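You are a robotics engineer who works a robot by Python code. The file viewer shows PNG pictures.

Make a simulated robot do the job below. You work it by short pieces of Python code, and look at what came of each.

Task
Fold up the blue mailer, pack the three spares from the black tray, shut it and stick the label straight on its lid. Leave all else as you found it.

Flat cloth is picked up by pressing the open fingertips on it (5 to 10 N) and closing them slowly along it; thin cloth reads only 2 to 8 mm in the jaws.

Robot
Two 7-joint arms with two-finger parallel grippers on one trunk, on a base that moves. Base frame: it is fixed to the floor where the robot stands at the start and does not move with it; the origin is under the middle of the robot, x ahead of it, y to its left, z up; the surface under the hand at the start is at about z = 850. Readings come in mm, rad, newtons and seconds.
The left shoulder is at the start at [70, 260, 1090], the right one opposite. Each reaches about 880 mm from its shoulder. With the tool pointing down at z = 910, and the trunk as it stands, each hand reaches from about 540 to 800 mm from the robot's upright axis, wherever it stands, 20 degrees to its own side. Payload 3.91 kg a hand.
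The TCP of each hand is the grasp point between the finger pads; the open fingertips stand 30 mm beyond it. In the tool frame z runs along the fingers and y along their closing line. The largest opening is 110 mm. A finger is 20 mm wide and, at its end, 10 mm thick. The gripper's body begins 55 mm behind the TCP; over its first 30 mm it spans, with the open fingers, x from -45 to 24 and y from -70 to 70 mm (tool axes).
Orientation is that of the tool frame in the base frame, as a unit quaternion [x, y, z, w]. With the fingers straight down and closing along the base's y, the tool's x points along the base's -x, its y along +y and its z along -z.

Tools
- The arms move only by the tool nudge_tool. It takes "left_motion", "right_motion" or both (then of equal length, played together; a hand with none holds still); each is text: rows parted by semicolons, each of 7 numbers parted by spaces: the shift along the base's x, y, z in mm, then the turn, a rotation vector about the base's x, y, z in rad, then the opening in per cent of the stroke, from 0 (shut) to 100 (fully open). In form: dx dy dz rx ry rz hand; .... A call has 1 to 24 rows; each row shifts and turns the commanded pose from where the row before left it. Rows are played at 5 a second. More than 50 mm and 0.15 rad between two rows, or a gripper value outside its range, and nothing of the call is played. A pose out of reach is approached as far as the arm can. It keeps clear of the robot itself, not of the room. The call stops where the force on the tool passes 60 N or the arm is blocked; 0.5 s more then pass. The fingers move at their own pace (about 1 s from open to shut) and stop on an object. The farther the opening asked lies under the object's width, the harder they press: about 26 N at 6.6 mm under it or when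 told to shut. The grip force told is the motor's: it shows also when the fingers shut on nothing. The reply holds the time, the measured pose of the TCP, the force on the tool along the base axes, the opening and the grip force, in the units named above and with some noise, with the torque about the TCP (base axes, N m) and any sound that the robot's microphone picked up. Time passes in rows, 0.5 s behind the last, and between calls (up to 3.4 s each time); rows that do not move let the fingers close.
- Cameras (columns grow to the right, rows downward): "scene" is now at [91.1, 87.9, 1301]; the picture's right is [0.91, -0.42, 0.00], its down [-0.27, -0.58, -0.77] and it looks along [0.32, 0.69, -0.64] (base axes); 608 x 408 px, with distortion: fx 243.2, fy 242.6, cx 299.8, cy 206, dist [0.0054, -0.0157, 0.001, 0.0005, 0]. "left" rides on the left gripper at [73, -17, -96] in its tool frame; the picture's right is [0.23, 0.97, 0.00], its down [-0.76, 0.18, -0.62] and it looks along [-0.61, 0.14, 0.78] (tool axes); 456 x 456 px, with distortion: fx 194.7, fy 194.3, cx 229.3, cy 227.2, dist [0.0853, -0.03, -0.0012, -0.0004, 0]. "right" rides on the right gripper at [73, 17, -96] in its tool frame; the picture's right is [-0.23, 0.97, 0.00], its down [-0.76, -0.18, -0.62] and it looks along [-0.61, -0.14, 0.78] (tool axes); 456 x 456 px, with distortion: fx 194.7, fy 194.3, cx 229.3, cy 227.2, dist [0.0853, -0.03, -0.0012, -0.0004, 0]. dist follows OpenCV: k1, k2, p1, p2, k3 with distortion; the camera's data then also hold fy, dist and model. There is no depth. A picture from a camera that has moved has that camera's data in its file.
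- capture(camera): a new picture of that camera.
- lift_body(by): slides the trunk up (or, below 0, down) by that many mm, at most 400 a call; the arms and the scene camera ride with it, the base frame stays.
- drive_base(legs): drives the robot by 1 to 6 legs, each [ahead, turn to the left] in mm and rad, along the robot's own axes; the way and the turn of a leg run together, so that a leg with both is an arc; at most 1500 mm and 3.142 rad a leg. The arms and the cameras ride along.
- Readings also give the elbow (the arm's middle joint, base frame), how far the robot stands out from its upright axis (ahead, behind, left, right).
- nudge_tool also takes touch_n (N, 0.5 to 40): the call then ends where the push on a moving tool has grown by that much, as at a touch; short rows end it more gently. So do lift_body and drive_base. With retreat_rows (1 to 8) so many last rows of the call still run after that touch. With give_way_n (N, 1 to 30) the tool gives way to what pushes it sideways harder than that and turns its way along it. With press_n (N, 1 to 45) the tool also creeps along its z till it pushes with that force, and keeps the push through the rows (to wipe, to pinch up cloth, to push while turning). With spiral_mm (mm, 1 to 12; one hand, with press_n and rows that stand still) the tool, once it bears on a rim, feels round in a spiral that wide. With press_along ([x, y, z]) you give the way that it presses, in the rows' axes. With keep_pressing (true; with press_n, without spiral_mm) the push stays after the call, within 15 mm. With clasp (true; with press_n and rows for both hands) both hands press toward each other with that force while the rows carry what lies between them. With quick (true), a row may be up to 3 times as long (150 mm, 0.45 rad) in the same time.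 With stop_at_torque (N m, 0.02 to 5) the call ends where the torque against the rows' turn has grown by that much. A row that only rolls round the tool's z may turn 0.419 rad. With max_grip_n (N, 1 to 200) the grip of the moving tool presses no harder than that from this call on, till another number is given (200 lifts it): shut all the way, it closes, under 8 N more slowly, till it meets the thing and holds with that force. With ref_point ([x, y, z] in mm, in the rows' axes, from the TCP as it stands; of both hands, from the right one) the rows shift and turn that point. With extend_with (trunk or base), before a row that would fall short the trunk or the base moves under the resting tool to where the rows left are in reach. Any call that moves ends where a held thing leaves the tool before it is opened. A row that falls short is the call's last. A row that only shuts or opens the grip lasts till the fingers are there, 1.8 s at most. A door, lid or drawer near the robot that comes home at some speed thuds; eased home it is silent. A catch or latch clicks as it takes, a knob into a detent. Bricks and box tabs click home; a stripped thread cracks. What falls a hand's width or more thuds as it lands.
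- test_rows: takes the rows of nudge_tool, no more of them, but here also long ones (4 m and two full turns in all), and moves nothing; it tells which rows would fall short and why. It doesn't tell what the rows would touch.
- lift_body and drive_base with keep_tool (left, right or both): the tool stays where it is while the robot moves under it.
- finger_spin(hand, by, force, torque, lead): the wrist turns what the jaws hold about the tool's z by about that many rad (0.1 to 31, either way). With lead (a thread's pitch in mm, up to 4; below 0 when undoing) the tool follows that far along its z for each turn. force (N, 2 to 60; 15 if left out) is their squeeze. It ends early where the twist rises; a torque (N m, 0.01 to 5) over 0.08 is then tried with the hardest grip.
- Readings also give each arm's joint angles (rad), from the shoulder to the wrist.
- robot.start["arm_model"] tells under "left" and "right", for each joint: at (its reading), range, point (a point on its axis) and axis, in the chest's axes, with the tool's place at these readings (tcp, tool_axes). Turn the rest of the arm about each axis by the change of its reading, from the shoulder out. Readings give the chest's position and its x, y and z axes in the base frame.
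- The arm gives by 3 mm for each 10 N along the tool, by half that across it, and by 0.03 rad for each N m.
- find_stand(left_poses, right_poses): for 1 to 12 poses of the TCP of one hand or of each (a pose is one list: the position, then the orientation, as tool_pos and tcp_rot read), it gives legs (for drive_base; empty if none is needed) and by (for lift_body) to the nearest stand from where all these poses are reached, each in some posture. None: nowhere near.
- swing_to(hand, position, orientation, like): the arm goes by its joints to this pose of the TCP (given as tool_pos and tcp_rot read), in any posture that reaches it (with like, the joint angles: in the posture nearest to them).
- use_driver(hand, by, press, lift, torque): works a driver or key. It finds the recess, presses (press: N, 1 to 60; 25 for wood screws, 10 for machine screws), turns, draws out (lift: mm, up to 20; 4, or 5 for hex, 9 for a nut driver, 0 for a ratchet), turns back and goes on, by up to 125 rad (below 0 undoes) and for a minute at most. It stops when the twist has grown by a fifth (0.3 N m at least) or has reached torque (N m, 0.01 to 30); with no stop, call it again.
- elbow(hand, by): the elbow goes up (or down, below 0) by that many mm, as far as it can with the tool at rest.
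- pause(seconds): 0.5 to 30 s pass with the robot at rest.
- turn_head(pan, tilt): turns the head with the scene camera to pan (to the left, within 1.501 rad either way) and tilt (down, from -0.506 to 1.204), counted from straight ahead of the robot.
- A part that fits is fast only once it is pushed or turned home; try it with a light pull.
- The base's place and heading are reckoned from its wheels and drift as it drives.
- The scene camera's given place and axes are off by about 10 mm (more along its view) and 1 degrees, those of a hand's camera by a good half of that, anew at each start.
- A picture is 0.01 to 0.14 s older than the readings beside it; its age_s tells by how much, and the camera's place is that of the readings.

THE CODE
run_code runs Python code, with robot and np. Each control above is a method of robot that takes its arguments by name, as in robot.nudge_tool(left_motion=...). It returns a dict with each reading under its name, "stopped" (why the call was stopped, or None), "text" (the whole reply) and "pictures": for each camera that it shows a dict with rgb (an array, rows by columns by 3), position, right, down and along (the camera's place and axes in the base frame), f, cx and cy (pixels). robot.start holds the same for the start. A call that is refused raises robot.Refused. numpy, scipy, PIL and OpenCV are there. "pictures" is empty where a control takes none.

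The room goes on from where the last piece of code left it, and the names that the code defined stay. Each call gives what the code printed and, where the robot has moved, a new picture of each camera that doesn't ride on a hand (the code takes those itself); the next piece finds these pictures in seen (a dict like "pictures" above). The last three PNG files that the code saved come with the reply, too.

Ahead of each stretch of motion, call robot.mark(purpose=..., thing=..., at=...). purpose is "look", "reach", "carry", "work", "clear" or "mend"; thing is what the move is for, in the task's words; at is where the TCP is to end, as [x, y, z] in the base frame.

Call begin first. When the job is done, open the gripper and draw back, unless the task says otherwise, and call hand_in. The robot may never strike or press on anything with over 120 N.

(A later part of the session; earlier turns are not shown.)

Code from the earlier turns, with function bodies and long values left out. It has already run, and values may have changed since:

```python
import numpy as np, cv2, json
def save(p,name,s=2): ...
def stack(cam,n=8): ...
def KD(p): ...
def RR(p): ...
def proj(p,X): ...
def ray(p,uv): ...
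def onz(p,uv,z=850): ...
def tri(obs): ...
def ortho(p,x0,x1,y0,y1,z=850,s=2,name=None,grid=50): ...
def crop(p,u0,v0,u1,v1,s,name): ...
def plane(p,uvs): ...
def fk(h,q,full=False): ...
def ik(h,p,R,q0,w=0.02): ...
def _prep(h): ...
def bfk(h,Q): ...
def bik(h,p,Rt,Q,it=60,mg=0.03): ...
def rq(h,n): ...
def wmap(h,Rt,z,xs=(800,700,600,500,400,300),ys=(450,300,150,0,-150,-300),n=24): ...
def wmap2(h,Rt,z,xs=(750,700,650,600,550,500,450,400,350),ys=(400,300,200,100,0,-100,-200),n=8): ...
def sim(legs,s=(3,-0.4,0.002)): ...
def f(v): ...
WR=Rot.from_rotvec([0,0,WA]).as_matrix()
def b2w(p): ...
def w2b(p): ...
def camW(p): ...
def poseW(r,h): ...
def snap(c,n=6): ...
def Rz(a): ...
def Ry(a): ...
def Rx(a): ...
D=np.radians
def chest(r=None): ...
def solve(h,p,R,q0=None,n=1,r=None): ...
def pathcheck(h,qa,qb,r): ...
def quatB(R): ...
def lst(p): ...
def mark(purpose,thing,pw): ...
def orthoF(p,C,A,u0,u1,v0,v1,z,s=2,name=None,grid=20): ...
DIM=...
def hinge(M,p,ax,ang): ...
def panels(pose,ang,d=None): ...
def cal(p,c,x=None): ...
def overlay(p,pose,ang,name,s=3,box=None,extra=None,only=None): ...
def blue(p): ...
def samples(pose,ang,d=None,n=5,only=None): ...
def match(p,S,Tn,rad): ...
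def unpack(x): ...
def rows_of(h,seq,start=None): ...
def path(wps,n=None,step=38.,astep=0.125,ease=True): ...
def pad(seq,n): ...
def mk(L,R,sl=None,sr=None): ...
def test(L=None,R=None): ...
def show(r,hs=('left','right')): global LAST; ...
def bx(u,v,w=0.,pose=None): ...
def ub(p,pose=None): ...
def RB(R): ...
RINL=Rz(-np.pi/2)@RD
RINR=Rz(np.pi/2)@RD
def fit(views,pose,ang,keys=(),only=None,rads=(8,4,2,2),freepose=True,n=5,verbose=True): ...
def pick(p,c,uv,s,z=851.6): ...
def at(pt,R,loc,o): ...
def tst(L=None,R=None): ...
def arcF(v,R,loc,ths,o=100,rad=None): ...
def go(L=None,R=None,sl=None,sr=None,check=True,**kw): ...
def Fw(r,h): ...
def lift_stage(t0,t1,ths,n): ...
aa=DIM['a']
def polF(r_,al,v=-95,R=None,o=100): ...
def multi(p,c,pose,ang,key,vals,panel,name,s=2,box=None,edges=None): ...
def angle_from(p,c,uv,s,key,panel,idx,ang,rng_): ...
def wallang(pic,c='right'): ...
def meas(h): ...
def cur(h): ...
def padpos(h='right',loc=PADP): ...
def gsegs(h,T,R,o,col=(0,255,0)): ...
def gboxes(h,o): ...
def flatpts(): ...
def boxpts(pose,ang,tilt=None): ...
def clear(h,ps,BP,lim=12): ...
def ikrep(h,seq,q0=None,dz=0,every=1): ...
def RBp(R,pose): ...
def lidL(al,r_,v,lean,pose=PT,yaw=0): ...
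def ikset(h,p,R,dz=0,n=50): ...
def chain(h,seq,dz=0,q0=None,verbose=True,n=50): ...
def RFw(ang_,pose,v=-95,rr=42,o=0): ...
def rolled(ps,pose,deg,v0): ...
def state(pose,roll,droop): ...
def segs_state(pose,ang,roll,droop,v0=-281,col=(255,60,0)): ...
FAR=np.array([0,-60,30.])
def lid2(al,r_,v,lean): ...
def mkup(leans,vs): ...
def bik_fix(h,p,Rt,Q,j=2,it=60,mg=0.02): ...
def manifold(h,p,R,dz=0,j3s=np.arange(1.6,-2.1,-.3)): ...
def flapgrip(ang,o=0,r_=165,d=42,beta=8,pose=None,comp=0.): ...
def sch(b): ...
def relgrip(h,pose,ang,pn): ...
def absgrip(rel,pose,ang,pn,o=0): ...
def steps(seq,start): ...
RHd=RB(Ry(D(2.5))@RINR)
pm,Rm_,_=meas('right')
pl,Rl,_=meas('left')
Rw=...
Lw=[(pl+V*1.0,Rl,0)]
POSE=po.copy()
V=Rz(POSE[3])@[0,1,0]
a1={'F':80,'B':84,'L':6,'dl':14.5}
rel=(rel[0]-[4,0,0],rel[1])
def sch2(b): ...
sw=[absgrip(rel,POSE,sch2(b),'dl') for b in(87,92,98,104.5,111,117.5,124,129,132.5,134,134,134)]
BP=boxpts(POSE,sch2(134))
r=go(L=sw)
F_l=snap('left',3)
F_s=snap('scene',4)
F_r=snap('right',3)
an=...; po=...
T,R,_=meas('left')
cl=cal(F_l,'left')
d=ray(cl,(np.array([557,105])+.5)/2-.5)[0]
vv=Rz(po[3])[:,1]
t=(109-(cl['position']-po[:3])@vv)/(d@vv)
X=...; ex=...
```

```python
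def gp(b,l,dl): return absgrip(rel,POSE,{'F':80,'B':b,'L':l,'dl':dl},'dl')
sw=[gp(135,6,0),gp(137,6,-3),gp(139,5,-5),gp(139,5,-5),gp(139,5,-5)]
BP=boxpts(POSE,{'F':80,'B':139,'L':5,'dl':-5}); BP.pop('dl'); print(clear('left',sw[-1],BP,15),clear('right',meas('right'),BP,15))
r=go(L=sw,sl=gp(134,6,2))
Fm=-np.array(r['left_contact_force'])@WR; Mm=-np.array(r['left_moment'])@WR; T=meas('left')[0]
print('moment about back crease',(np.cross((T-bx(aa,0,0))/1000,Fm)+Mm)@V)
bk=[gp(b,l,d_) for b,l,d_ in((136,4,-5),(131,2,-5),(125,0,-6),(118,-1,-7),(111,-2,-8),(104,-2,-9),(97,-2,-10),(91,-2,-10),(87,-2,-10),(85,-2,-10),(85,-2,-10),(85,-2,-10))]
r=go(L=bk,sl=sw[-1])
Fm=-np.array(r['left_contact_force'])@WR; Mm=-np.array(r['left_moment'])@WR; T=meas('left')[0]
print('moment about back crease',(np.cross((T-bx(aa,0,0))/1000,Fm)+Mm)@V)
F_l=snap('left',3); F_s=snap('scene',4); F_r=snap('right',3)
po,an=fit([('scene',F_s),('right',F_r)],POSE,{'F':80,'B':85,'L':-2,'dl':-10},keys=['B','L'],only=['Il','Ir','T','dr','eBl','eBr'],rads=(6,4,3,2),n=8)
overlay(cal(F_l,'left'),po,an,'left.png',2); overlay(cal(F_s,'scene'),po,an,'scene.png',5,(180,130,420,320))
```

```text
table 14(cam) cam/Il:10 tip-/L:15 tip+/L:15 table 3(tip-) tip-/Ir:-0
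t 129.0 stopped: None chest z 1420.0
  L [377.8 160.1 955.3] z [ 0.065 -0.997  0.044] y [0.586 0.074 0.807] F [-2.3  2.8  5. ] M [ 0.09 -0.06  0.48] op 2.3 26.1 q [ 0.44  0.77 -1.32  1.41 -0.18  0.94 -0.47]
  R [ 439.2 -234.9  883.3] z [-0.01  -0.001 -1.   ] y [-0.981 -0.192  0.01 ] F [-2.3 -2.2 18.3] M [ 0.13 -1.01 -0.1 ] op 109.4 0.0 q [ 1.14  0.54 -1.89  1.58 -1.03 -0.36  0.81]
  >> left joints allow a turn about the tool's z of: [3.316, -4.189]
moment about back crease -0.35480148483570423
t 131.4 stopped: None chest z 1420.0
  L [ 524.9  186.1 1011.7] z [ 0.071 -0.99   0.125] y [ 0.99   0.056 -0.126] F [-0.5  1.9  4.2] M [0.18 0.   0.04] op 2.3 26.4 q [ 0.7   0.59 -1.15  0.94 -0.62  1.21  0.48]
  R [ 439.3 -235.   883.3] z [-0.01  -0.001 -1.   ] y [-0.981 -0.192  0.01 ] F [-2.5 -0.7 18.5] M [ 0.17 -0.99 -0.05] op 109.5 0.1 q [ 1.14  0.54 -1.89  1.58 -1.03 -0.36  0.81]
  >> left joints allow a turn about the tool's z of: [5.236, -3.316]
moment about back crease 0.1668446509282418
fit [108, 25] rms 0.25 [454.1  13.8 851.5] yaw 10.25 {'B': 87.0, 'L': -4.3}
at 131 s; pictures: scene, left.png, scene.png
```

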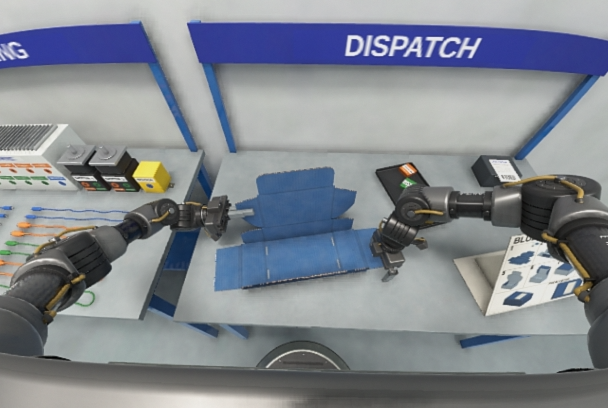

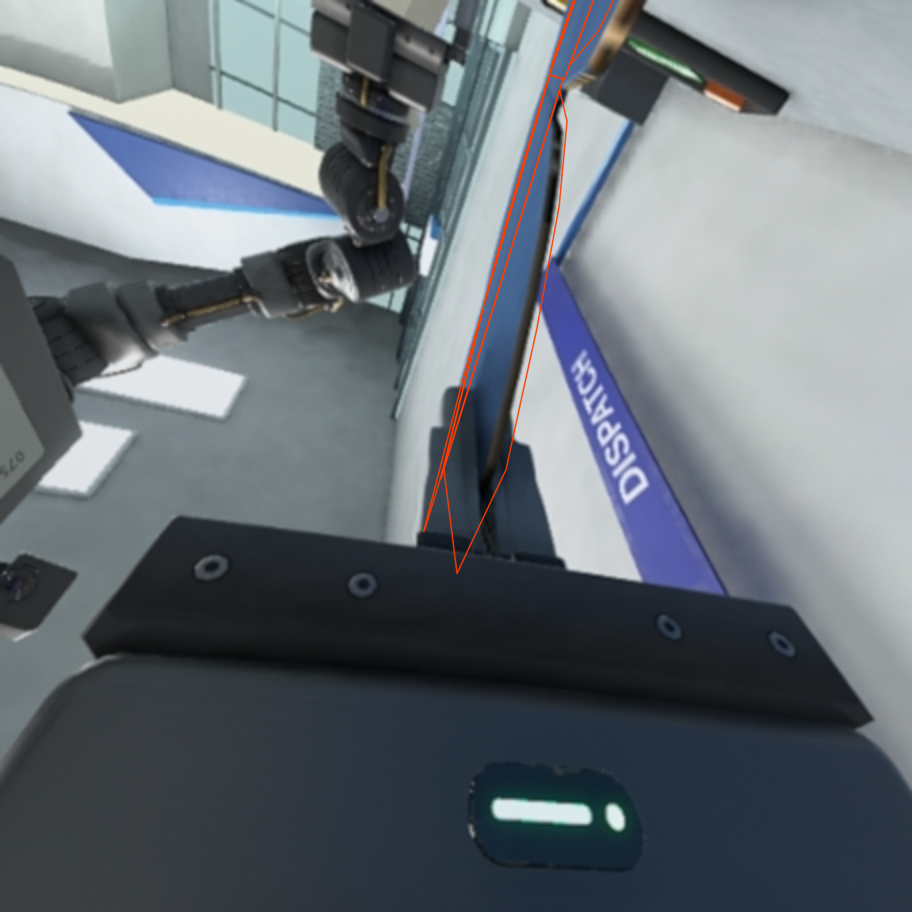

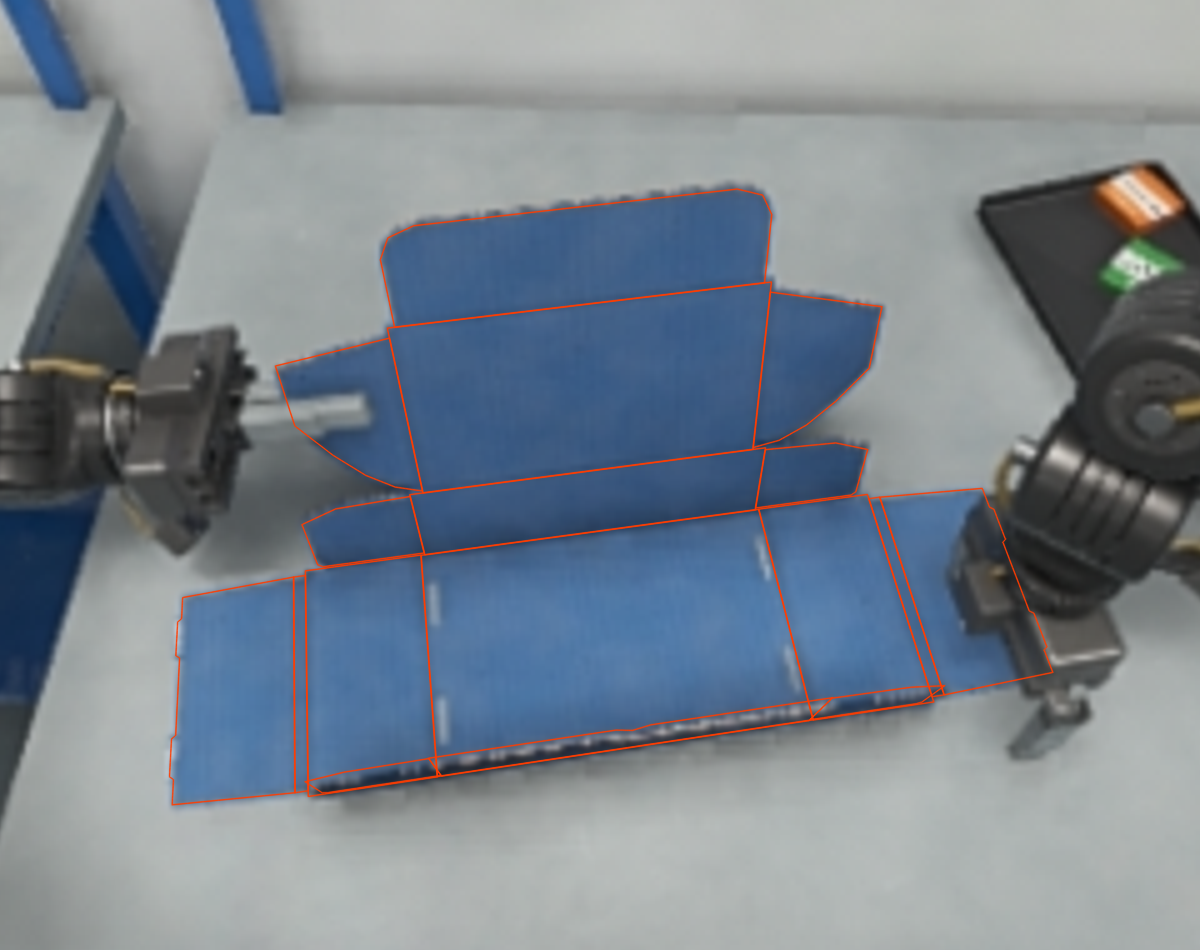

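```python
POSE=po.copy(); U=Rz(POSE[3])@[1,0,0]; V=Rz(POSE[3])@[0,1,0]
p,R,o=meas('left')
mark('clear','blue mailer lid flap',p+45*V)
r=go(L=[(p,R,12),(p,R,30),(p+4*V,R,55),(p+8*V,R,70),(p+10*V,R,70)])
F_l=snap('left',3); F_s=snap('scene',6); F_r=snap('right',3)
po,an=fit([('scene',F_s),('right',F_r)],POSE,{'F':80,'B':85,'L':0,'dl':15},keys=['B','L','dl'],only=['Il','Ir','T','dr','dl','eBl','eBr'],rads=(8,5,3,2),n=8)
overlay(cal(F_l,'left'),po,an,'left.png',2); overlay(cal(F_s,'scene'),po,an,'scene.png',5,(180,130,420,320))
```

```text
t 134.3 stopped: None chest z 1418.7
  L [ 523.7  195.4 1009.3] z [ 0.072 -0.99   0.122] y [ 0.99   0.056 -0.129] F [ 0.5 -0.3 -0.4] M [-0.01 -0.03 -0.04] op 77.4 0.0 q [ 0.7   0.6  -1.17  0.93 -0.62  1.23  0.48]
  R [ 439.4 -234.9  883.3] z [-0.01  -0.001 -1.   ] y [-0.981 -0.192  0.01 ] F [-3.1 -1.6 19.1] M [ 0.15 -1.01 -0.06] op 109.4 0.2 q [ 1.14  0.54 -1.89  1.58 -1.03 -0.36  0.81]
  >> left joints allow a turn about the tool's z of: [5.236, -3.316]
fit [123, 25] rms 0.24 [454.3  13.9 851.5] yaw 10.18 {'B': 71.7, 'L': -4.0, 'dl': 15.7}
at 134 s; pictures: scene, left.png, scene.png
```

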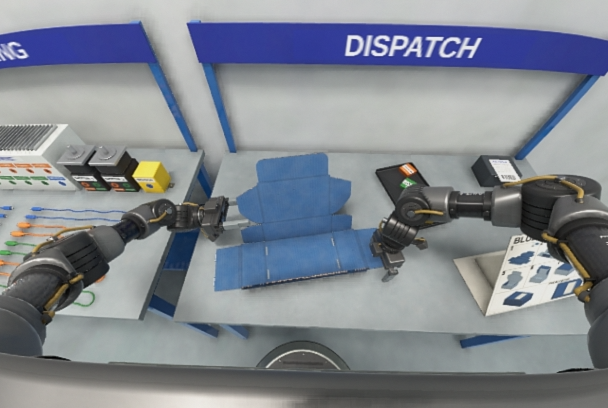

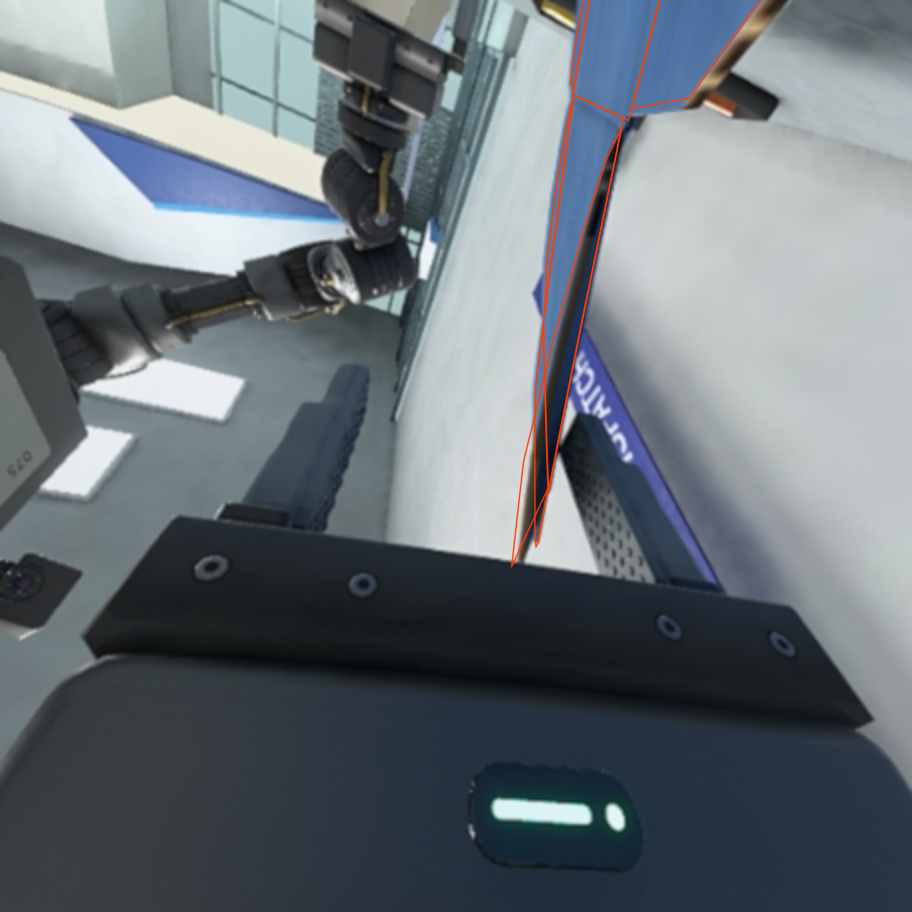

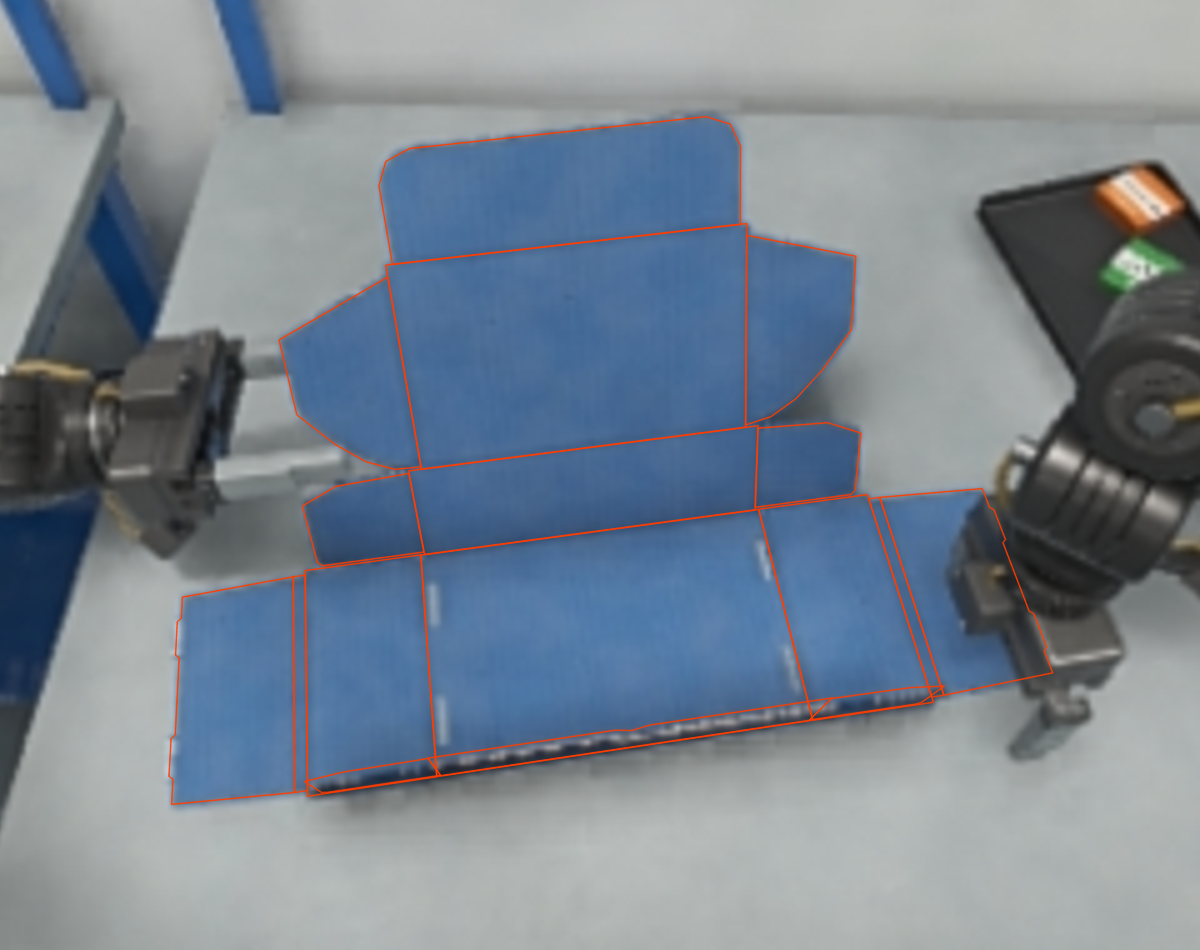

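```python
POSE=po.copy(); U=Rz(POSE[3])@[1,0,0]; V=Rz(POSE[3])@[0,1,0]
ANG={'F':80.,'B':71.,'L':-4.,'dl':16.}
def earpt(nm,ang,q,t,off,pose=None):
    # point on ear nm at q from its crease, t up the wall, off behind its outer face
    pose=POSE if pose is None else pose
    f=-1 if nm[1]=='F' else 1; s=1 if nm[2]=='l' else -1
    M=panels(pose,ang)[nm][0]; return (M@np.array([f*(aa+t),s*(DIM['bf']+q),-1.5-off,1]))[:3]
def ori(h,lean,tilt,yaw=0):
    s=1 if h=='left' else -1
    return RB(Ry(D(-tilt))@Rx(D(-s*lean))@Rz(D(s*yaw))@(RINL if h=='left' else RINR))
TIP=np.array([0,0,30.])
def backear(h,B0,ang0):
    nm='eB'+h[0]; out=[]
    for ph,B,lean,tilt,off in((0,B0,38,0,24),(5,B0+2,38,0,17),(20,B0+6,38,0,15),(36,B0+8,37,2,14),(52,B0+8,35,5,14),(68,B0+8,32,8,13),(84,B0+6,28,11,13),(100,B0+2,24,14,13),(114,B0-2,20,16,13),(126,B0-6,18,18,13),(135,B0-8,17,18,13),(139,B0-9,17,18,13)):
        a={**ang0,'B':B,nm:ph}; q=52
        t=float(np.interp(ph,[0,60,139],[26,14,14]))
        out.append((at(earpt(nm,a,q,t,off),ori(h,lean,tilt),TIP,0),a))
    return out
be=backear('left',71,ANG)
for s_,a in be: print(a['eBl'],ub(s_[0]+s_[1]@TIP).round(0),clear('left',s_,boxpts(POSE,a),10))
p,R,o=cur('left')
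app=path([(p,R,o),(p+62*V-[0,0,8],ori('left',85,0),45),at(bx(125,225,70),ori('left',55,0),TIP,0),be[0][0]],n=14)
BP=boxpts(POSE,ANG)
for s_ in app: print(clear('left',s_,BP,12))
print(steps(app+[b[0] for b in be],cur('left')),tst(L=app+[b[0] for b in be][2:]))
ikrep('left',app[::3]+[b[0] for b in be][::3])
```

```text
0 [109. 168.  16.] table 12(tip+) fing-/eBl:-2 tip-/eBl:6
5 [ 97. 170.  20.] table 15(tip+) fing-/eBl:-5 tip-/eBl:1 fing+/eBl:7 tip+/eBl:9
20 [ 80. 171.  22.] table 17(tip+) fing-/eBl:-1 tip-/eBl:2
36 [ 63. 168.  22.] table 17(tip-) tip-/eBl:1 fing-/eBl:2 tip+/eBl:8
52 [ 49. 161.  21.] table 16(tip-) tip-/eBl:1 fing-/eBl:6 tip+/eBl:7 body/dl:9
68 [ 38. 149.  22.] table 17(tip-) tip-/eBl:2 body/dl:3 tip+/eBl:5
84 [ 31. 136.  25.] table 20(tip-) tip-/eBl:4 tip+/eBl:4
100 [ 30. 122.  29.] table 24(tip-) tip+/eBl:3 tip-/eBl:4
114 [ 32. 109.  32.] table 28(tip-) tip+/eBl:2 tip-/eBl:6
126 [37. 98. 34.] table 30(tip-) tip+/eBl:3 tip-/eBl:7
135 [41. 90. 34.] table 29(tip-) tip+/eBl:3 tip-/eBl:8
139 [44. 87. 34.] table 29(tip-) tip+/eBl:3 tip-/eBl:8
table 49(cam) tip+/dl:3
table 53(cam) tip+/dl:7
table 56(cam) 
table 60(cam) 
table 64(cam) 
table 65(cam) 
table 66(cam) 
table 65(cam) 
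table 65(cam) 
table 60(tip+) 
table 45(tip+) 
table 30(tip+) 
table 18(tip+) fing-/eBl:1 tip-/eBl:6
table 12(tip+) fing-/eBl:-2 tip-/eBl:6 fing+/eBl:11
(np.float64(25.30251698785307), 0.08726008166433558) every row is in reach
   0 [ 521.  209. 1009.] q [ 0.69  0.64 -1.14  0.98 -0.62  1.18  0.47] err 0.0 0.000 elbow [ 279.  465. 1180.]
   1 [513. 259. 999.] q [ 0.63  0.8  -1.08  1.16 -0.61  0.96  0.42] err 0.0 0.000 elbow [ 246.  513. 1199.]
   2 [525. 276. 972.] q [ 0.74  0.81 -1.19  1.15 -0.68  0.76  0.41] err 0.0 0.000 elbow [ 264.  517. 1220.]
   3 [533. 281. 935.] q [ 0.82  0.78 -1.29  1.14 -0.74  0.54  0.41] err 0.0 0.000 elbow [ 284.  507. 1228.]
   4 [530. 228. 897.] q [ 0.84  0.67 -1.34  1.22 -0.77  0.19  0.51] err 0.0 0.000 elbow [ 305.  474. 1214.]
   5 [529. 217. 891.] q [ 0.84  0.65 -1.35  1.22 -0.77  0.14  0.53] err 0.0 0.000 elbow [ 309.  466. 1211.]
   6 [482. 208. 897.] q [ 0.76  0.74 -1.32  1.48 -0.72 -0.03  0.59] err 0.0 0.000 elbow [ 277.  495. 1207.]
   7 [453. 166. 902.] q [ 0.73  0.71 -1.36  1.73 -0.68 -0.47  0.66] err 0.0 0.000 elbow [ 275.  484. 1194.]
   8 [463. 124. 913.] q [ 0.79  0.55 -1.4   1.76 -0.82 -0.81  0.82] err 0.0 0.000 elbow [ 310.  432. 1183.]
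at 134 s; pictures: scene
```

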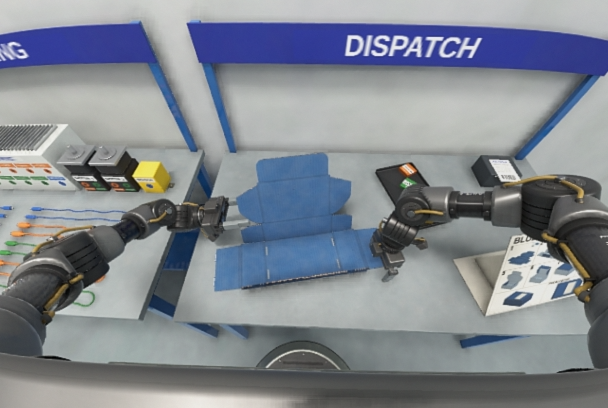

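```python
import inspect
ps=snap('scene'); pl=snap('left'); pr=snap('right')
overlay(cal(ps,'scene'),POSE,ANG,'s.png',2)
overlay(cal(pl,'left'),POSE,ANG,'l.png',2)
overlay(cal(pr,'right'),POSE,ANG,'r.png',2)
```

```text
at 134 s; pictures: s.png, l.png, r.png
```

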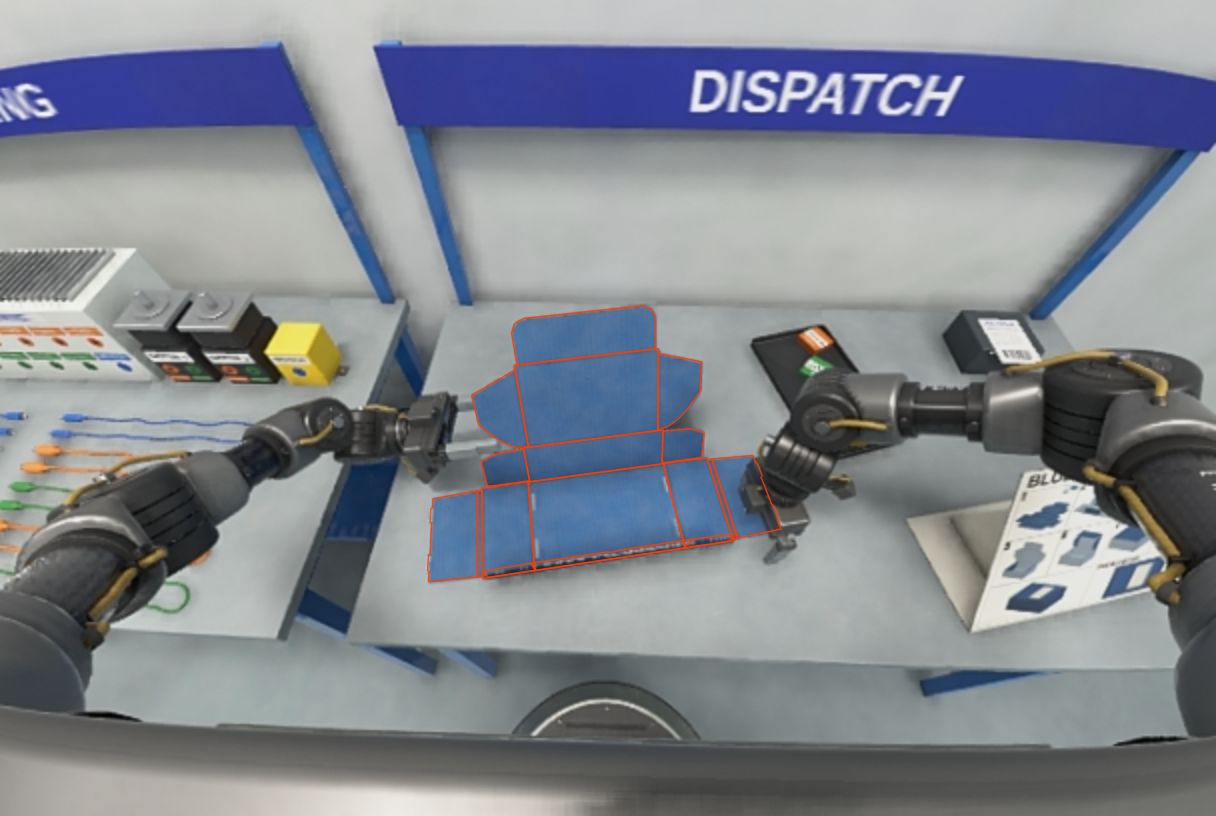

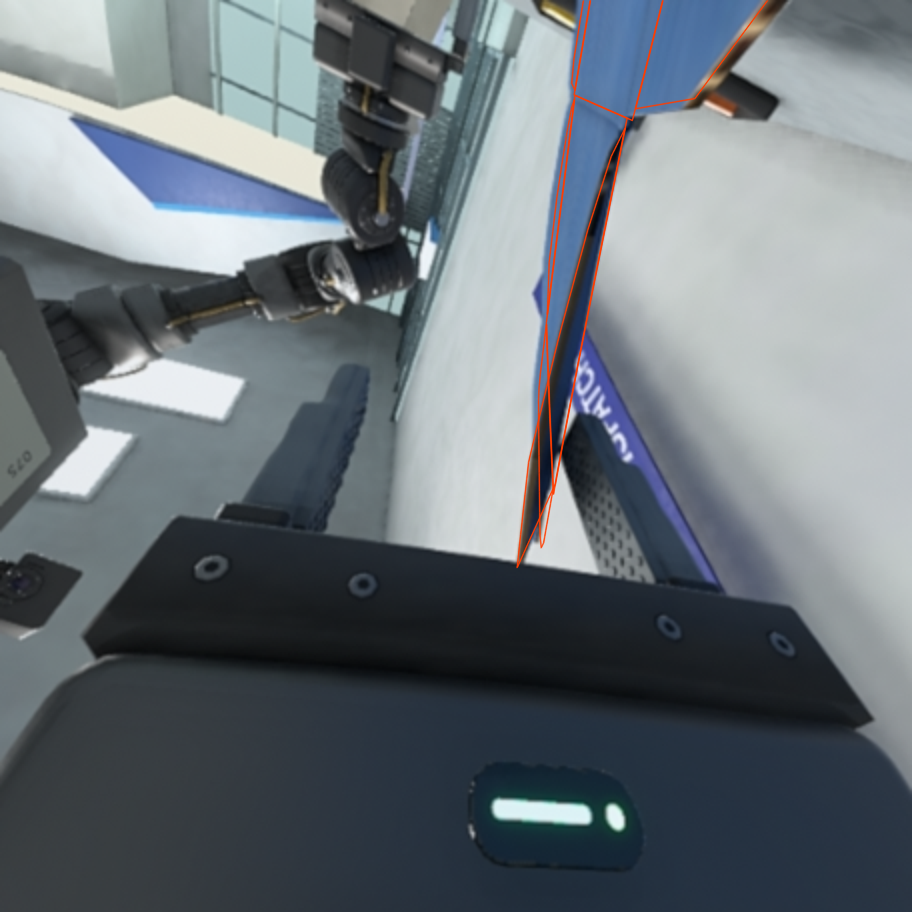

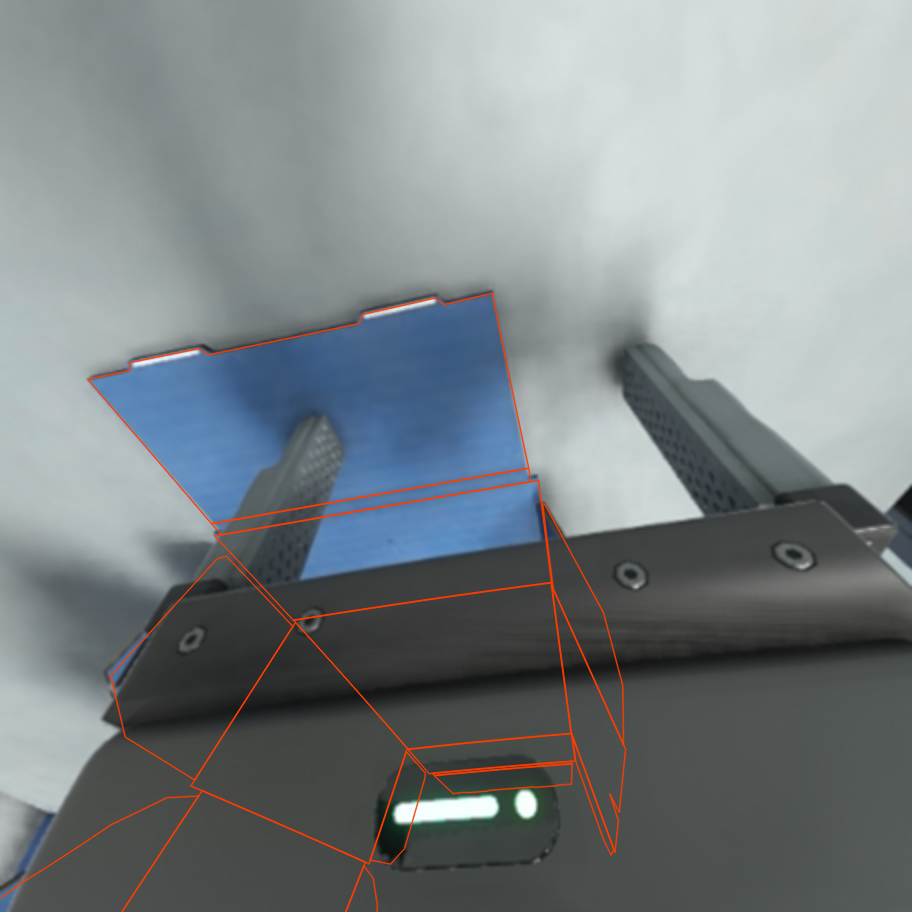

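```python
BP=boxpts(POSE,ANG)
for p in app: print(ub(p[0]).round(0),p[1][:,2].round(2),round(p[2]),clear('left',p,BP))
print()
for p,a in be: print(ub(p[0]).round(0),p[1][:,2].round(2),a['B'],a['eBl'],clear('left',p,boxpts(POSE,a)))
print(LAST['text'])
```

```text
[100. 180. 157.] [ 0.09 -0.99  0.08] 66 table 49(cam) tip+/dl:3
[ 99. 204. 155.] [ 0.12 -0.99  0.02] 58 table 53(cam) tip+/dl:7
[100. 222. 152.] [ 0.15 -0.99 -0.05] 50 table 56(cam) 
[101. 231. 148.] [ 0.18 -0.98 -0.12] 42 table 60(cam) 
[105. 237. 141.] [ 0.17 -0.96 -0.21] 35 table 64(cam) 
[110. 242. 132.] [ 0.17 -0.94 -0.29] 27 table 65(cam) 
[116. 246. 121.] [ 0.16 -0.91 -0.37] 20 table 66(cam) 
[121. 248. 108.] [ 0.16 -0.88 -0.45] 13 table 65(cam) 
[124. 249.  96.] [ 0.15 -0.84 -0.52] 5 table 65(cam) 
[125. 249.  84.] [ 0.14 -0.79 -0.59] 0 table 60(tip+) 
[122. 238.  71.] [ 0.13 -0.74 -0.66] 0 table 45(tip+) 
[118. 217.  57.] [ 0.12 -0.68 -0.72] 0 table 30(tip+) 
[112. 197.  46.] [ 0.11 -0.63 -0.77] 0 table 18(tip+) fing-/eBl:1 tip-/eBl:6
[109. 187.  40.] [ 0.11 -0.61 -0.79] 0 table 12(tip+) fing-/eBl:-2 tip-/eBl:6 fing+/eBl:11

[109. 187.  40.] [ 0.11 -0.61 -0.79] 71 0 table 12(tip+) fing-/eBl:-2 tip-/eBl:6 fing+/eBl:11
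[ 97. 188.  43.] [ 0.11 -0.61 -0.79] 73 5 table 15(tip+) fing-/eBl:-5 tip-/eBl:1 fing+/eBl:7 tip+/eBl:9
[ 80. 189.  46.] [ 0.11 -0.61 -0.79] 77 20 table 17(tip+) fing-/eBl:-1 tip-/eBl:2 tip+/eBl:11 fing+/eBl:12
[ 62. 186.  46.] [ 0.13 -0.59 -0.8 ] 79 36 table 17(tip-) tip-/eBl:1 fing-/eBl:2 tip+/eBl:8
[ 47. 178.  46.] [ 0.17 -0.55 -0.82] 79 52 table 16(tip-) tip-/eBl:1 fing-/eBl:6 tip+/eBl:7 body/dl:9
[ 34. 165.  47.] [ 0.21 -0.5  -0.84] 79 68 table 17(tip-) tip-/eBl:2 body/dl:3 tip+/eBl:5 fing-/eBl:10
[ 26. 150.  51.] [ 0.25 -0.43 -0.87] 77 84 table 20(tip-) tip-/eBl:4 tip+/eBl:4
[ 23. 134.  56.] [ 0.29 -0.36 -0.89] 73 100 table 24(tip-) tip+/eBl:3 tip-/eBl:4
[ 24. 119.  59.] [ 0.32 -0.29 -0.9 ] 69 114 table 28(tip-) tip+/eBl:2 tip-/eBl:6
[ 28. 107.  61.] [ 0.34 -0.25 -0.9 ] 65 126 table 30(tip-) tip+/eBl:3 tip-/eBl:7
[32. 99. 61.] [ 0.34 -0.24 -0.91] 63 135 table 29(tip-) tip+/eBl:3 tip-/eBl:8
[35. 95. 61.] [ 0.34 -0.24 -0.91] 62 139 table 29(tip-) tip+/eBl:3 tip-/eBl:8
time_s: 134.3
left_tool_pos: [307.4, 775.4, 1009.3]
left_tcp_rot: [0.33, 0.575, -0.454, 0.596]
left_contact_force: [0.6, -0.1, -0.4]
left_moment: [0.0, -0.03, -0.04]
left_opening: 77.4
left_finger_force: 0.0
left_joint angles: [0.705, 0.597, -1.168, 0.929, -0.618, 1.234, 0.478]
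left_elbow: [6.1, 942.5, 1178.1]
right_tool_pos: [365.3, 340.8, 883.3]
right_tcp_rot: [0.865, -0.502, -0.003, 0.004]
right_contact_force: [-2.4, -2.5, 19.1]
right_still pressing with: 18
right_moment: [0.47, -0.91, -0.06]
right_opening: 109.4
right_finger_force: 0.2
right_joint angles: [1.138, 0.536, -1.892, 1.583, -1.028, -0.365, 0.813]
right_elbow: [365.6, 139.5, 1267.7]
left joints allow a turn about the tool's z of: [5.236, -3.316]
trunk travel left (down, up): [-930.0, 10.0]
robot x, y, heading: [-126.2, 422.5, 0.326]
stands out: [580.0, 284.0, 525.0, 505.0]
chest position: [-129.8, 422.8, 1418.7]
chest axes: [[0.9467, 0.3221, 0.0018], [-0.3221, 0.9467, -0.0006], [-0.0019, 0.0, 1.0]]
head pan, tilt: [0.051, 0.951]
at 134 s; pictures: none, as the robot has not moved
```

```python
mark('work','blue mailer (hold it down)',meas('right')[0])
r=robot.nudge_tool(right_motion='0 0 0 0 0 0 100; 0 0 0 0 0 0 100',press_n=28,keep_pressing=True); show(r)
eu=RB(np.eye(3))[:,0]
app2=[(p[0]+eu*s,p[1],p[2]) for p,s in zip(app,np.r_[np.zeros(8),1,3,5,7,8,6])]
seq=app2+[(be[1][0][0]+eu*3,be[1][0][1],0)]+[b[0] for b in be[2:5]]
print(steps(seq,cur('left')))
mark('reach','back-left ear of the mailer',app2[-1][0])
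r=go(L=seq)
```

```text
t 134.9 stopped: None chest z 1419.5
  L [ 523.7  194.4 1010. ] z [ 0.072 -0.99   0.119] y [ 0.991  0.057 -0.124] F [-0.  -0.7  0.5] M [-0.   -0.04  0.03] op 77.4 0.2 q [ 0.71  0.6  -1.17  0.93 -0.62  1.23  0.48]
  R [ 440.6 -236.   883.6] z [-0.004  0.002 -1.   ] y [-0.981 -0.192  0.004] F [-3.9 -1.8 25.9] M [ 0.19 -1.34 -0.08] op 109.2 0.0 q [ 1.14  0.54 -1.89  1.58 -1.02 -0.37  0.81]
  >> right joints allow a turn about the tool's z of: [2.443, -4.014]
(np.float64(24.992855362764782), 0.0853882965279967)
t 139.1 stopped: None chest z 1419.4
  L [469.4 197.9 895.8] z [ 0.172 -0.555 -0.814] y [0.98  0.177 0.086] F [-0.1  1.  -0.4] M [ 0.   -0.02  0.  ] op 0.0 20.8 q [ 0.72  0.75 -1.33  1.57 -0.67 -0.15  0.59]
  R [ 439.9 -236.4  882.6] z [ 0.007  0.004 -1.   ] y [-0.981 -0.192 -0.008] F [-4.  -3.1 29.2] M [ 0.21 -1.48 -0.11] op 109.1 0.0 q [ 1.13  0.54 -1.89  1.59 -1.01 -0.38  0.81]
  >> left joints allow a turn about the tool's z of: [4.014, -2.618]
at 139 s; pictures: scene
```

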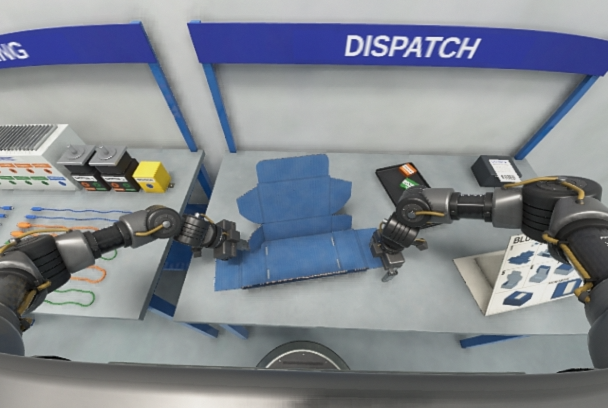

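```python
ps=snap('scene'); pl=snap('left'); pr=snap('right')
A1={**ANG,'B':76,'eBl':52}
po,an=fit([('scene',ps),('right',pr)],POSE,A1,keys=('B','L'),only=['L','T','dr','eBr','Ir','Or','Il','Ol','F'])
overlay(cal(ps,'scene'),po,an,'s.png',4,box=(190,130,420,310))
overlay(cal(pl,'left'),po,an,'l.png',2)
```

```text
fit [59, 14] rms 0.35 [453.6  13.8 851.5] yaw 10.15 {'B': 72.3, 'L': -3.1}
at 139 s; pictures: s.png, l.png
```

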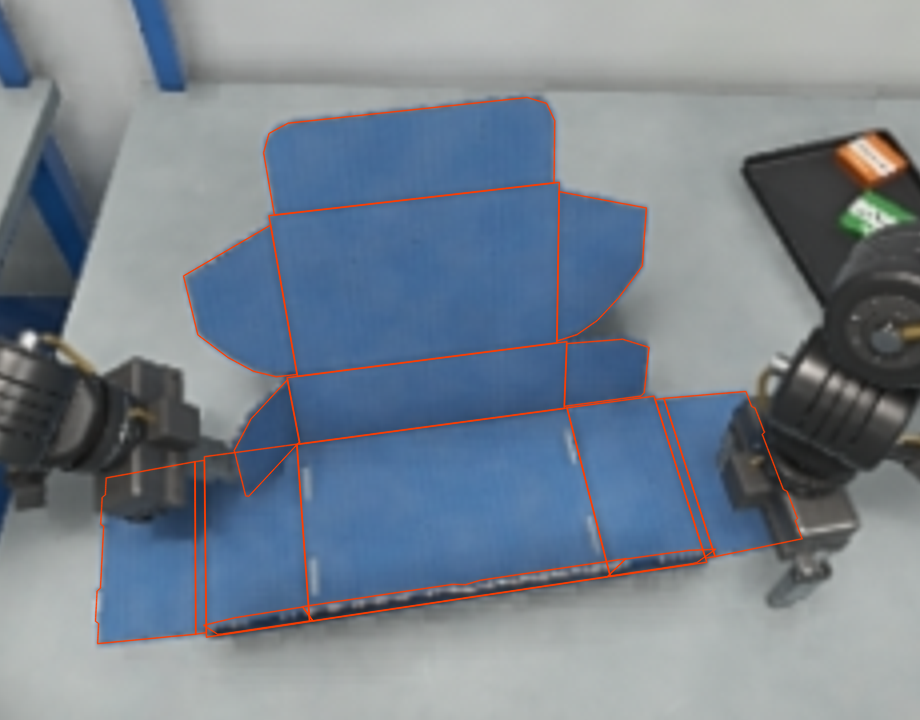

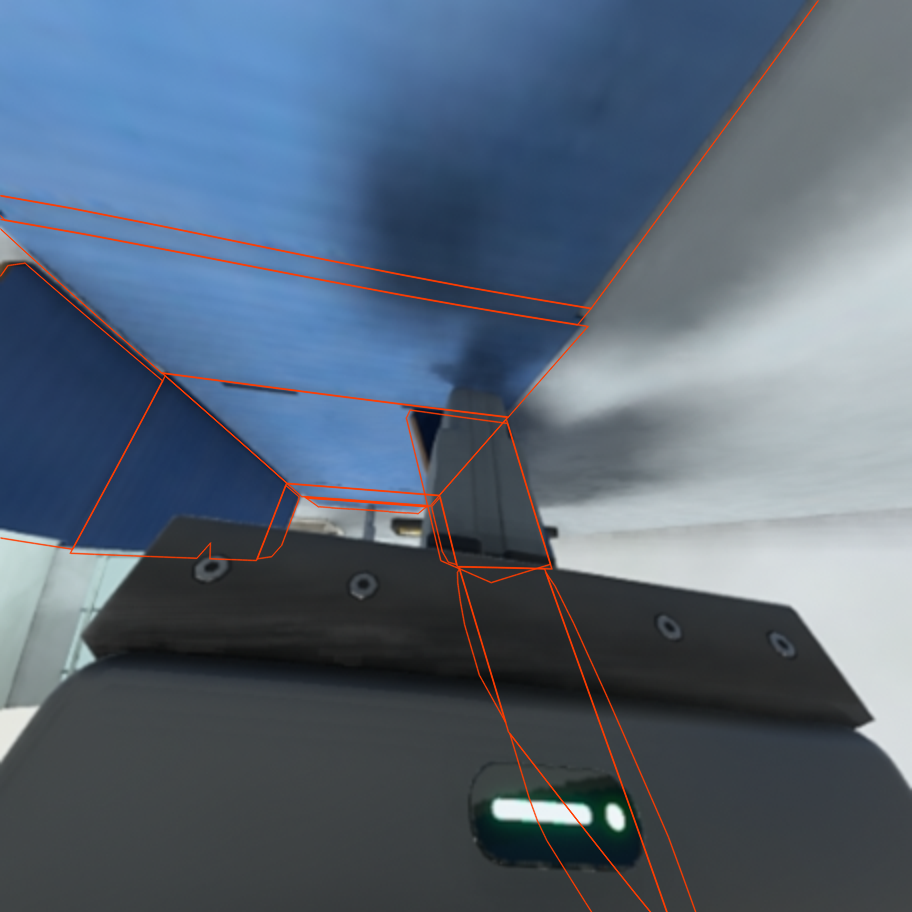

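```python
POSE=po; ANG={**ANG,'B':72,'L':-3}
def earrows(h,nm,wall,tab,ang0,q=52):
    out=[]
    for ph,B,lean,tilt,off,t in tab:
        a={**ang0,wall:B,nm:ph}
        out.append((at(earpt(nm,a,q,t,off),ori(h,lean,tilt),TIP,0),a))
    return out
be2=earrows('left','eBl','B',((68,73,33,8,11,14),(84,73,29,11,10,14),(100,72,25,14,10,14),(114,71,21,16,10,14),(126,70,19,18,10,14),(135,69,18,18,10,14),(139,68,18,18,9.5,14)),ANG)
for p,a in be2: print(ub(p[0]).round(0),ub(p[0]+30*p[1][:,2]).round(0),a['B'],a['eBl'],clear('left',p,boxpts(POSE,a)))
print(steps([b[0] for b in be2],cur('left')))
A2={**ANG,'B':70,'eBl':82}
fe=earrows('left','eFl','F',((0,80,30,-8,26,24),(4,80,30,-8,17,24),(20,82,30,-8,14,22),(36,83,30,-8,13,20),(52,83,29,-8,12,18),(68,83,27,-8,11,16),(84,82,25,-9,10,14),(100,81,22,-10,10,12),(114,80,20,-11,10,11),(126,79,18,-12,10,10),(135,78,17,-12,10,10),(139,77,17,-12,9.5,10)),A2)
print()
for p,a in fe: print(ub(p[0]).round(0),ub(p[0]+30*p[1][:,2]).round(0),a['F'],a['eFl'],clear('left',p,boxpts(POSE,a)))
```

```text
[ 36. 164.  51.] [ 39. 148.  26.] 73 68 table 21(tip-) tip-/eBl:0 tip+/eBl:3 fing-/eBl:9 fing+/eBl:12
[ 28. 148.  54.] [ 33. 133.  28.] 73 84 table 23(tip-) tip-/eBl:1 tip+/eBl:2 fing-/eBl:12
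[ 24. 131.  56.] [ 31. 119.  30.] 72 100 table 25(tip-) tip+/eBl:1 tip-/eBl:2
[ 24. 117.  57.] [ 32. 106.  30.] 71 114 table 26(tip-) tip+/eBl:-1 tip-/eBl:3
[ 27. 105.  57.] [36. 95. 30.] 70 126 table 25(tip-) tip+/eBl:0 tip-/eBl:4
[31. 97. 56.] [40. 88. 29.] 69 135 table 25(tip-) tip+/eBl:-1 tip-/eBl:5
[34. 94. 56.] [43. 84. 29.] 68 139 table 24(tip-) tip+/eBl:-1 tip-/eBl:5
(np.float64(20.159039033377063), 0.08726008166433566)

[-104.  183.   45.] [-108.  168.   19.] 80 0 table 14(tip+) fing+/eFl:-1 tip+/eFl:7
[-92. 185.  47.] [-96. 170.  21.] 80 4 table 16(tip+) fing+/eFl:-8 tip+/eFl:-1 fing-/eFl:5 tip-/eFl:8
[-73. 186.  48.] [-77. 171.  22.] 82 20 table 17(tip+) fing+/eFl:-5 tip+/eFl:-0 fing-/eFl:7 tip-/eFl:8
[-57. 182.  48.] [-61. 167.  22.] 83 36 table 17(tip+) fing+/eFl:-2 tip+/eFl:0 tip-/eFl:7 fing-/eFl:9
[-43. 174.  48.] [-47. 159.  22.] 83 52 table 17(tip+) tip+/eFl:-1 fing+/eFl:2 tip-/eFl:5 fing-/eFl:10
[-32. 161.  48.] [-36. 148.  21.] 83 68 table 17(tip+) tip+/eFl:-0 tip-/eFl:2 fing+/eFl:6 fing-/eFl:11
[-25. 146.  48.] [-29. 133.  21.] 82 84 table 17(tip+) tip+/eFl:0 tip-/eFl:1 fing+/eFl:10 fing-/eFl:11
[-21. 130.  48.] [-26. 119.  20.] 81 100 table 16(tip+) tip-/eFl:-0 tip+/eFl:1 fing-/eFl:10
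[-22. 116.  48.] [-27. 106.  20.] 80 114 table 16(tip+) tip-/eFl:-0 tip+/eFl:2 body/eBl:7 fing-/eFl:9
[-25. 104.  47.] [-31.  95.  19.] 79 126 table 16(tip+) tip-/eFl:-0 body/eBl:2 tip+/eFl:4 fing-/eFl:8
[-29.  97.  47.] [-35.  88.  19.] 78 135 table 16(tip+) tip-/eFl:0 body/eBl:0 tip+/eFl:4 fing-/eFl:8
[-32.  93.  47.] [-38.  84.  19.] 77 139 table 16(tip+) tip-/eFl:-1 body/eBl:-0 tip+/eFl:4 fing-/eFl:8
at 139 s; pictures: none, as the robot has not moved
```

```python
fe=earrows('left','eFl','F',((0,80,26,12,22,22),(4,80,26,12,13,22),(20,82,26,11,12,20),(36,83,26,10,12,18),(52,83,25,9,12,16),(68,83,23,7,11,15),(84,82,21,5,10,13),(100,81,19,3,10,11),(114,80,17,1,10,10),(126,79,15,0,10,9),(135,78,14,-1,10,9),(139,77,14,-1,9.5,9)),A2)
for p,a in fe: print(ub(p[0]).round(0),ub(p[0]+30*p[1][:,2]).round(0),a['F'],a['eFl'],clear('left',p,boxpts(POSE,a)))
tp=lambda u,v,w,lean,tilt: at(bx(u,v,w),ori('left',lean,tilt),TIP,0)
loop=path([be2[-1][0],tp(5,92,28,18,14),tp(-22,135,26,20,12),tp(-42,200,24,24,12),tp(-80,217,22,26,12),tp(-106,200,21,26,12),fe[0][0]],n=12)
BP=boxpts(POSE,A2)
for p in loop: print(ub(p[0]+30*p[1][:,2]).round(0),clear('left',p,BP))
seq=[b[0] for b in be2]+[be2[-1][0]]+loop
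print(len(seq),steps(seq,cur('left')),tst(L=seq)[:300])
```

```text
[-109.  182.   44.] [-104.  168.   18.] 80 0 table 13(tip-) fing+/eFl:9 tip+/eFl:12
[-97. 182.  46.] [-91. 169.  20.] 80 4 table 15(tip-) fing+/eFl:0 tip+/eFl:3
[-80. 183.  47.] [-75. 170.  21.] 82 20 table 16(tip-) tip+/eFl:1 fing+/eFl:2 tip-/eFl:9
[-64. 180.  47.] [-60. 166.  20.] 83 36 table 16(tip-) tip+/eFl:-0 fing+/eFl:4 tip-/eFl:7
[-51. 172.  47.] [-46. 159.  20.] 83 52 table 16(tip-) tip+/eFl:-0 tip-/eFl:5 fing+/eFl:6
[-39. 159.  48.] [-35. 148.  20.] 83 68 table 17(tip-) tip+/eFl:-0 tip-/eFl:3 fing+/eFl:7 fing-/eFl:12
[-31. 144.  48.] [-29. 133.  20.] 82 84 table 17(tip-) tip+/eFl:1 tip-/eFl:2 fing+/eFl:8 fing-/eFl:10
[-27. 129.  48.] [-26. 119.  19.] 81 100 table 17(tip-) tip-/eFl:-0 tip+/eFl:1 fing-/eFl:7 fing+/eFl:9
[-28. 115.  48.] [-27. 106.  19.] 80 114 table 17(tip-) tip-/eFl:-1 tip+/eFl:2 fing-/eFl:4 fing+/eFl:10
[-31. 103.  47.] [-31.  95.  18.] 79 126 table 17(tip+) tip-/eFl:-2 fing-/eFl:3 tip+/eFl:3 fing+/eFl:11
[-34.  95.  47.] [-35.  88.  18.] 78 135 table 17(tip+) tip-/eFl:-1 fing-/eFl:2 tip+/eFl:4
[-37.  92.  47.] [-38.  84.  18.] 77 139 table 17(tip+) tip-/eFl:-1 fing-/eFl:3 tip+/eFl:4
[27. 87. 29.] table 24(tip-) fing+/eBl:9
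[ 4. 92. 28.] table 24(tip-) 
[-11. 109.  27.] table 23(tip-) 
[-22. 134.  26.] table 22(tip-) 
[-28. 159.  25.] table 21(tip-) 
[-33. 184.  25.] table 20(tip-) 
[-43. 201.  24.] table 19(tip-) 
[-66. 213.  23.] table 18(tip-) 
[-89. 216.  22.] table 17(tip-) 
[-106.  198.   21.] table 16(tip-) 
[-107.  180.   19.] table 14(tip-) fing+/eFl:12
[-104.  168.   18.] table 13(tip-) fing+/eFl:9 tip+/eFl:12
20 (np.float64(27.361021978014193), 0.08726008166433566) every row is in reach
at 139 s; pictures: scene
```

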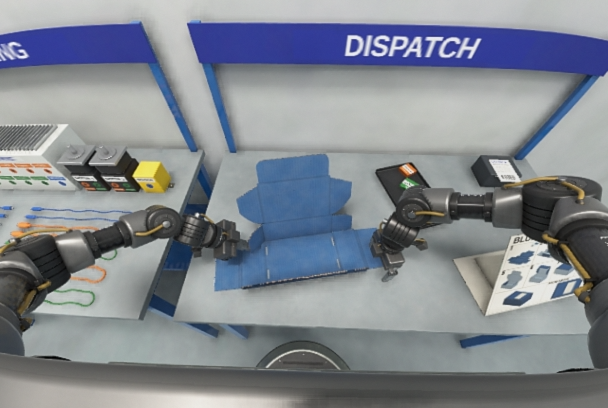

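```python
mark('work','back-left ear of the mailer',be2[-1][0][0])
r=go(L=[b[0] for b in be2])
ps=snap('scene'); pl=snap('left')
A1={**ANG,'B':70,'eBl':137}
overlay(cal(ps,'scene'),POSE,A1,'s.png',4,box=(190,130,420,310))
overlay(cal(pl,'left'),POSE,A1,'l.png',2)
crop(ps,190,130,420,310,4,'s2.png')
```

```text
t 141.0 stopped: None chest z 1419.3
  L [471.1 112.4 908.2] z [ 0.346 -0.256 -0.903] y [0.935 0.169 0.311] F [0.1 0.5 1.2] M [ 0.02 -0.02 -0.02] op 0.0 20.2 q [ 0.79  0.51 -1.41  1.71 -0.8  -0.8   0.79]
  R [ 439.8 -236.5  882.6] z [ 0.007  0.004 -1.   ] y [-0.981 -0.192 -0.008] F [-4.6 -3.6 28.2] M [ 0.21 -1.45 -0.09] op 109.2 0.0 q [ 1.13  0.54 -1.89  1.59 -1.01 -0.38  0.81]
  >> left joints allow a turn about the tool's z of: [4.363, -3.84]
at 141 s; pictures: scene, s.png, l.png, s2.png
```

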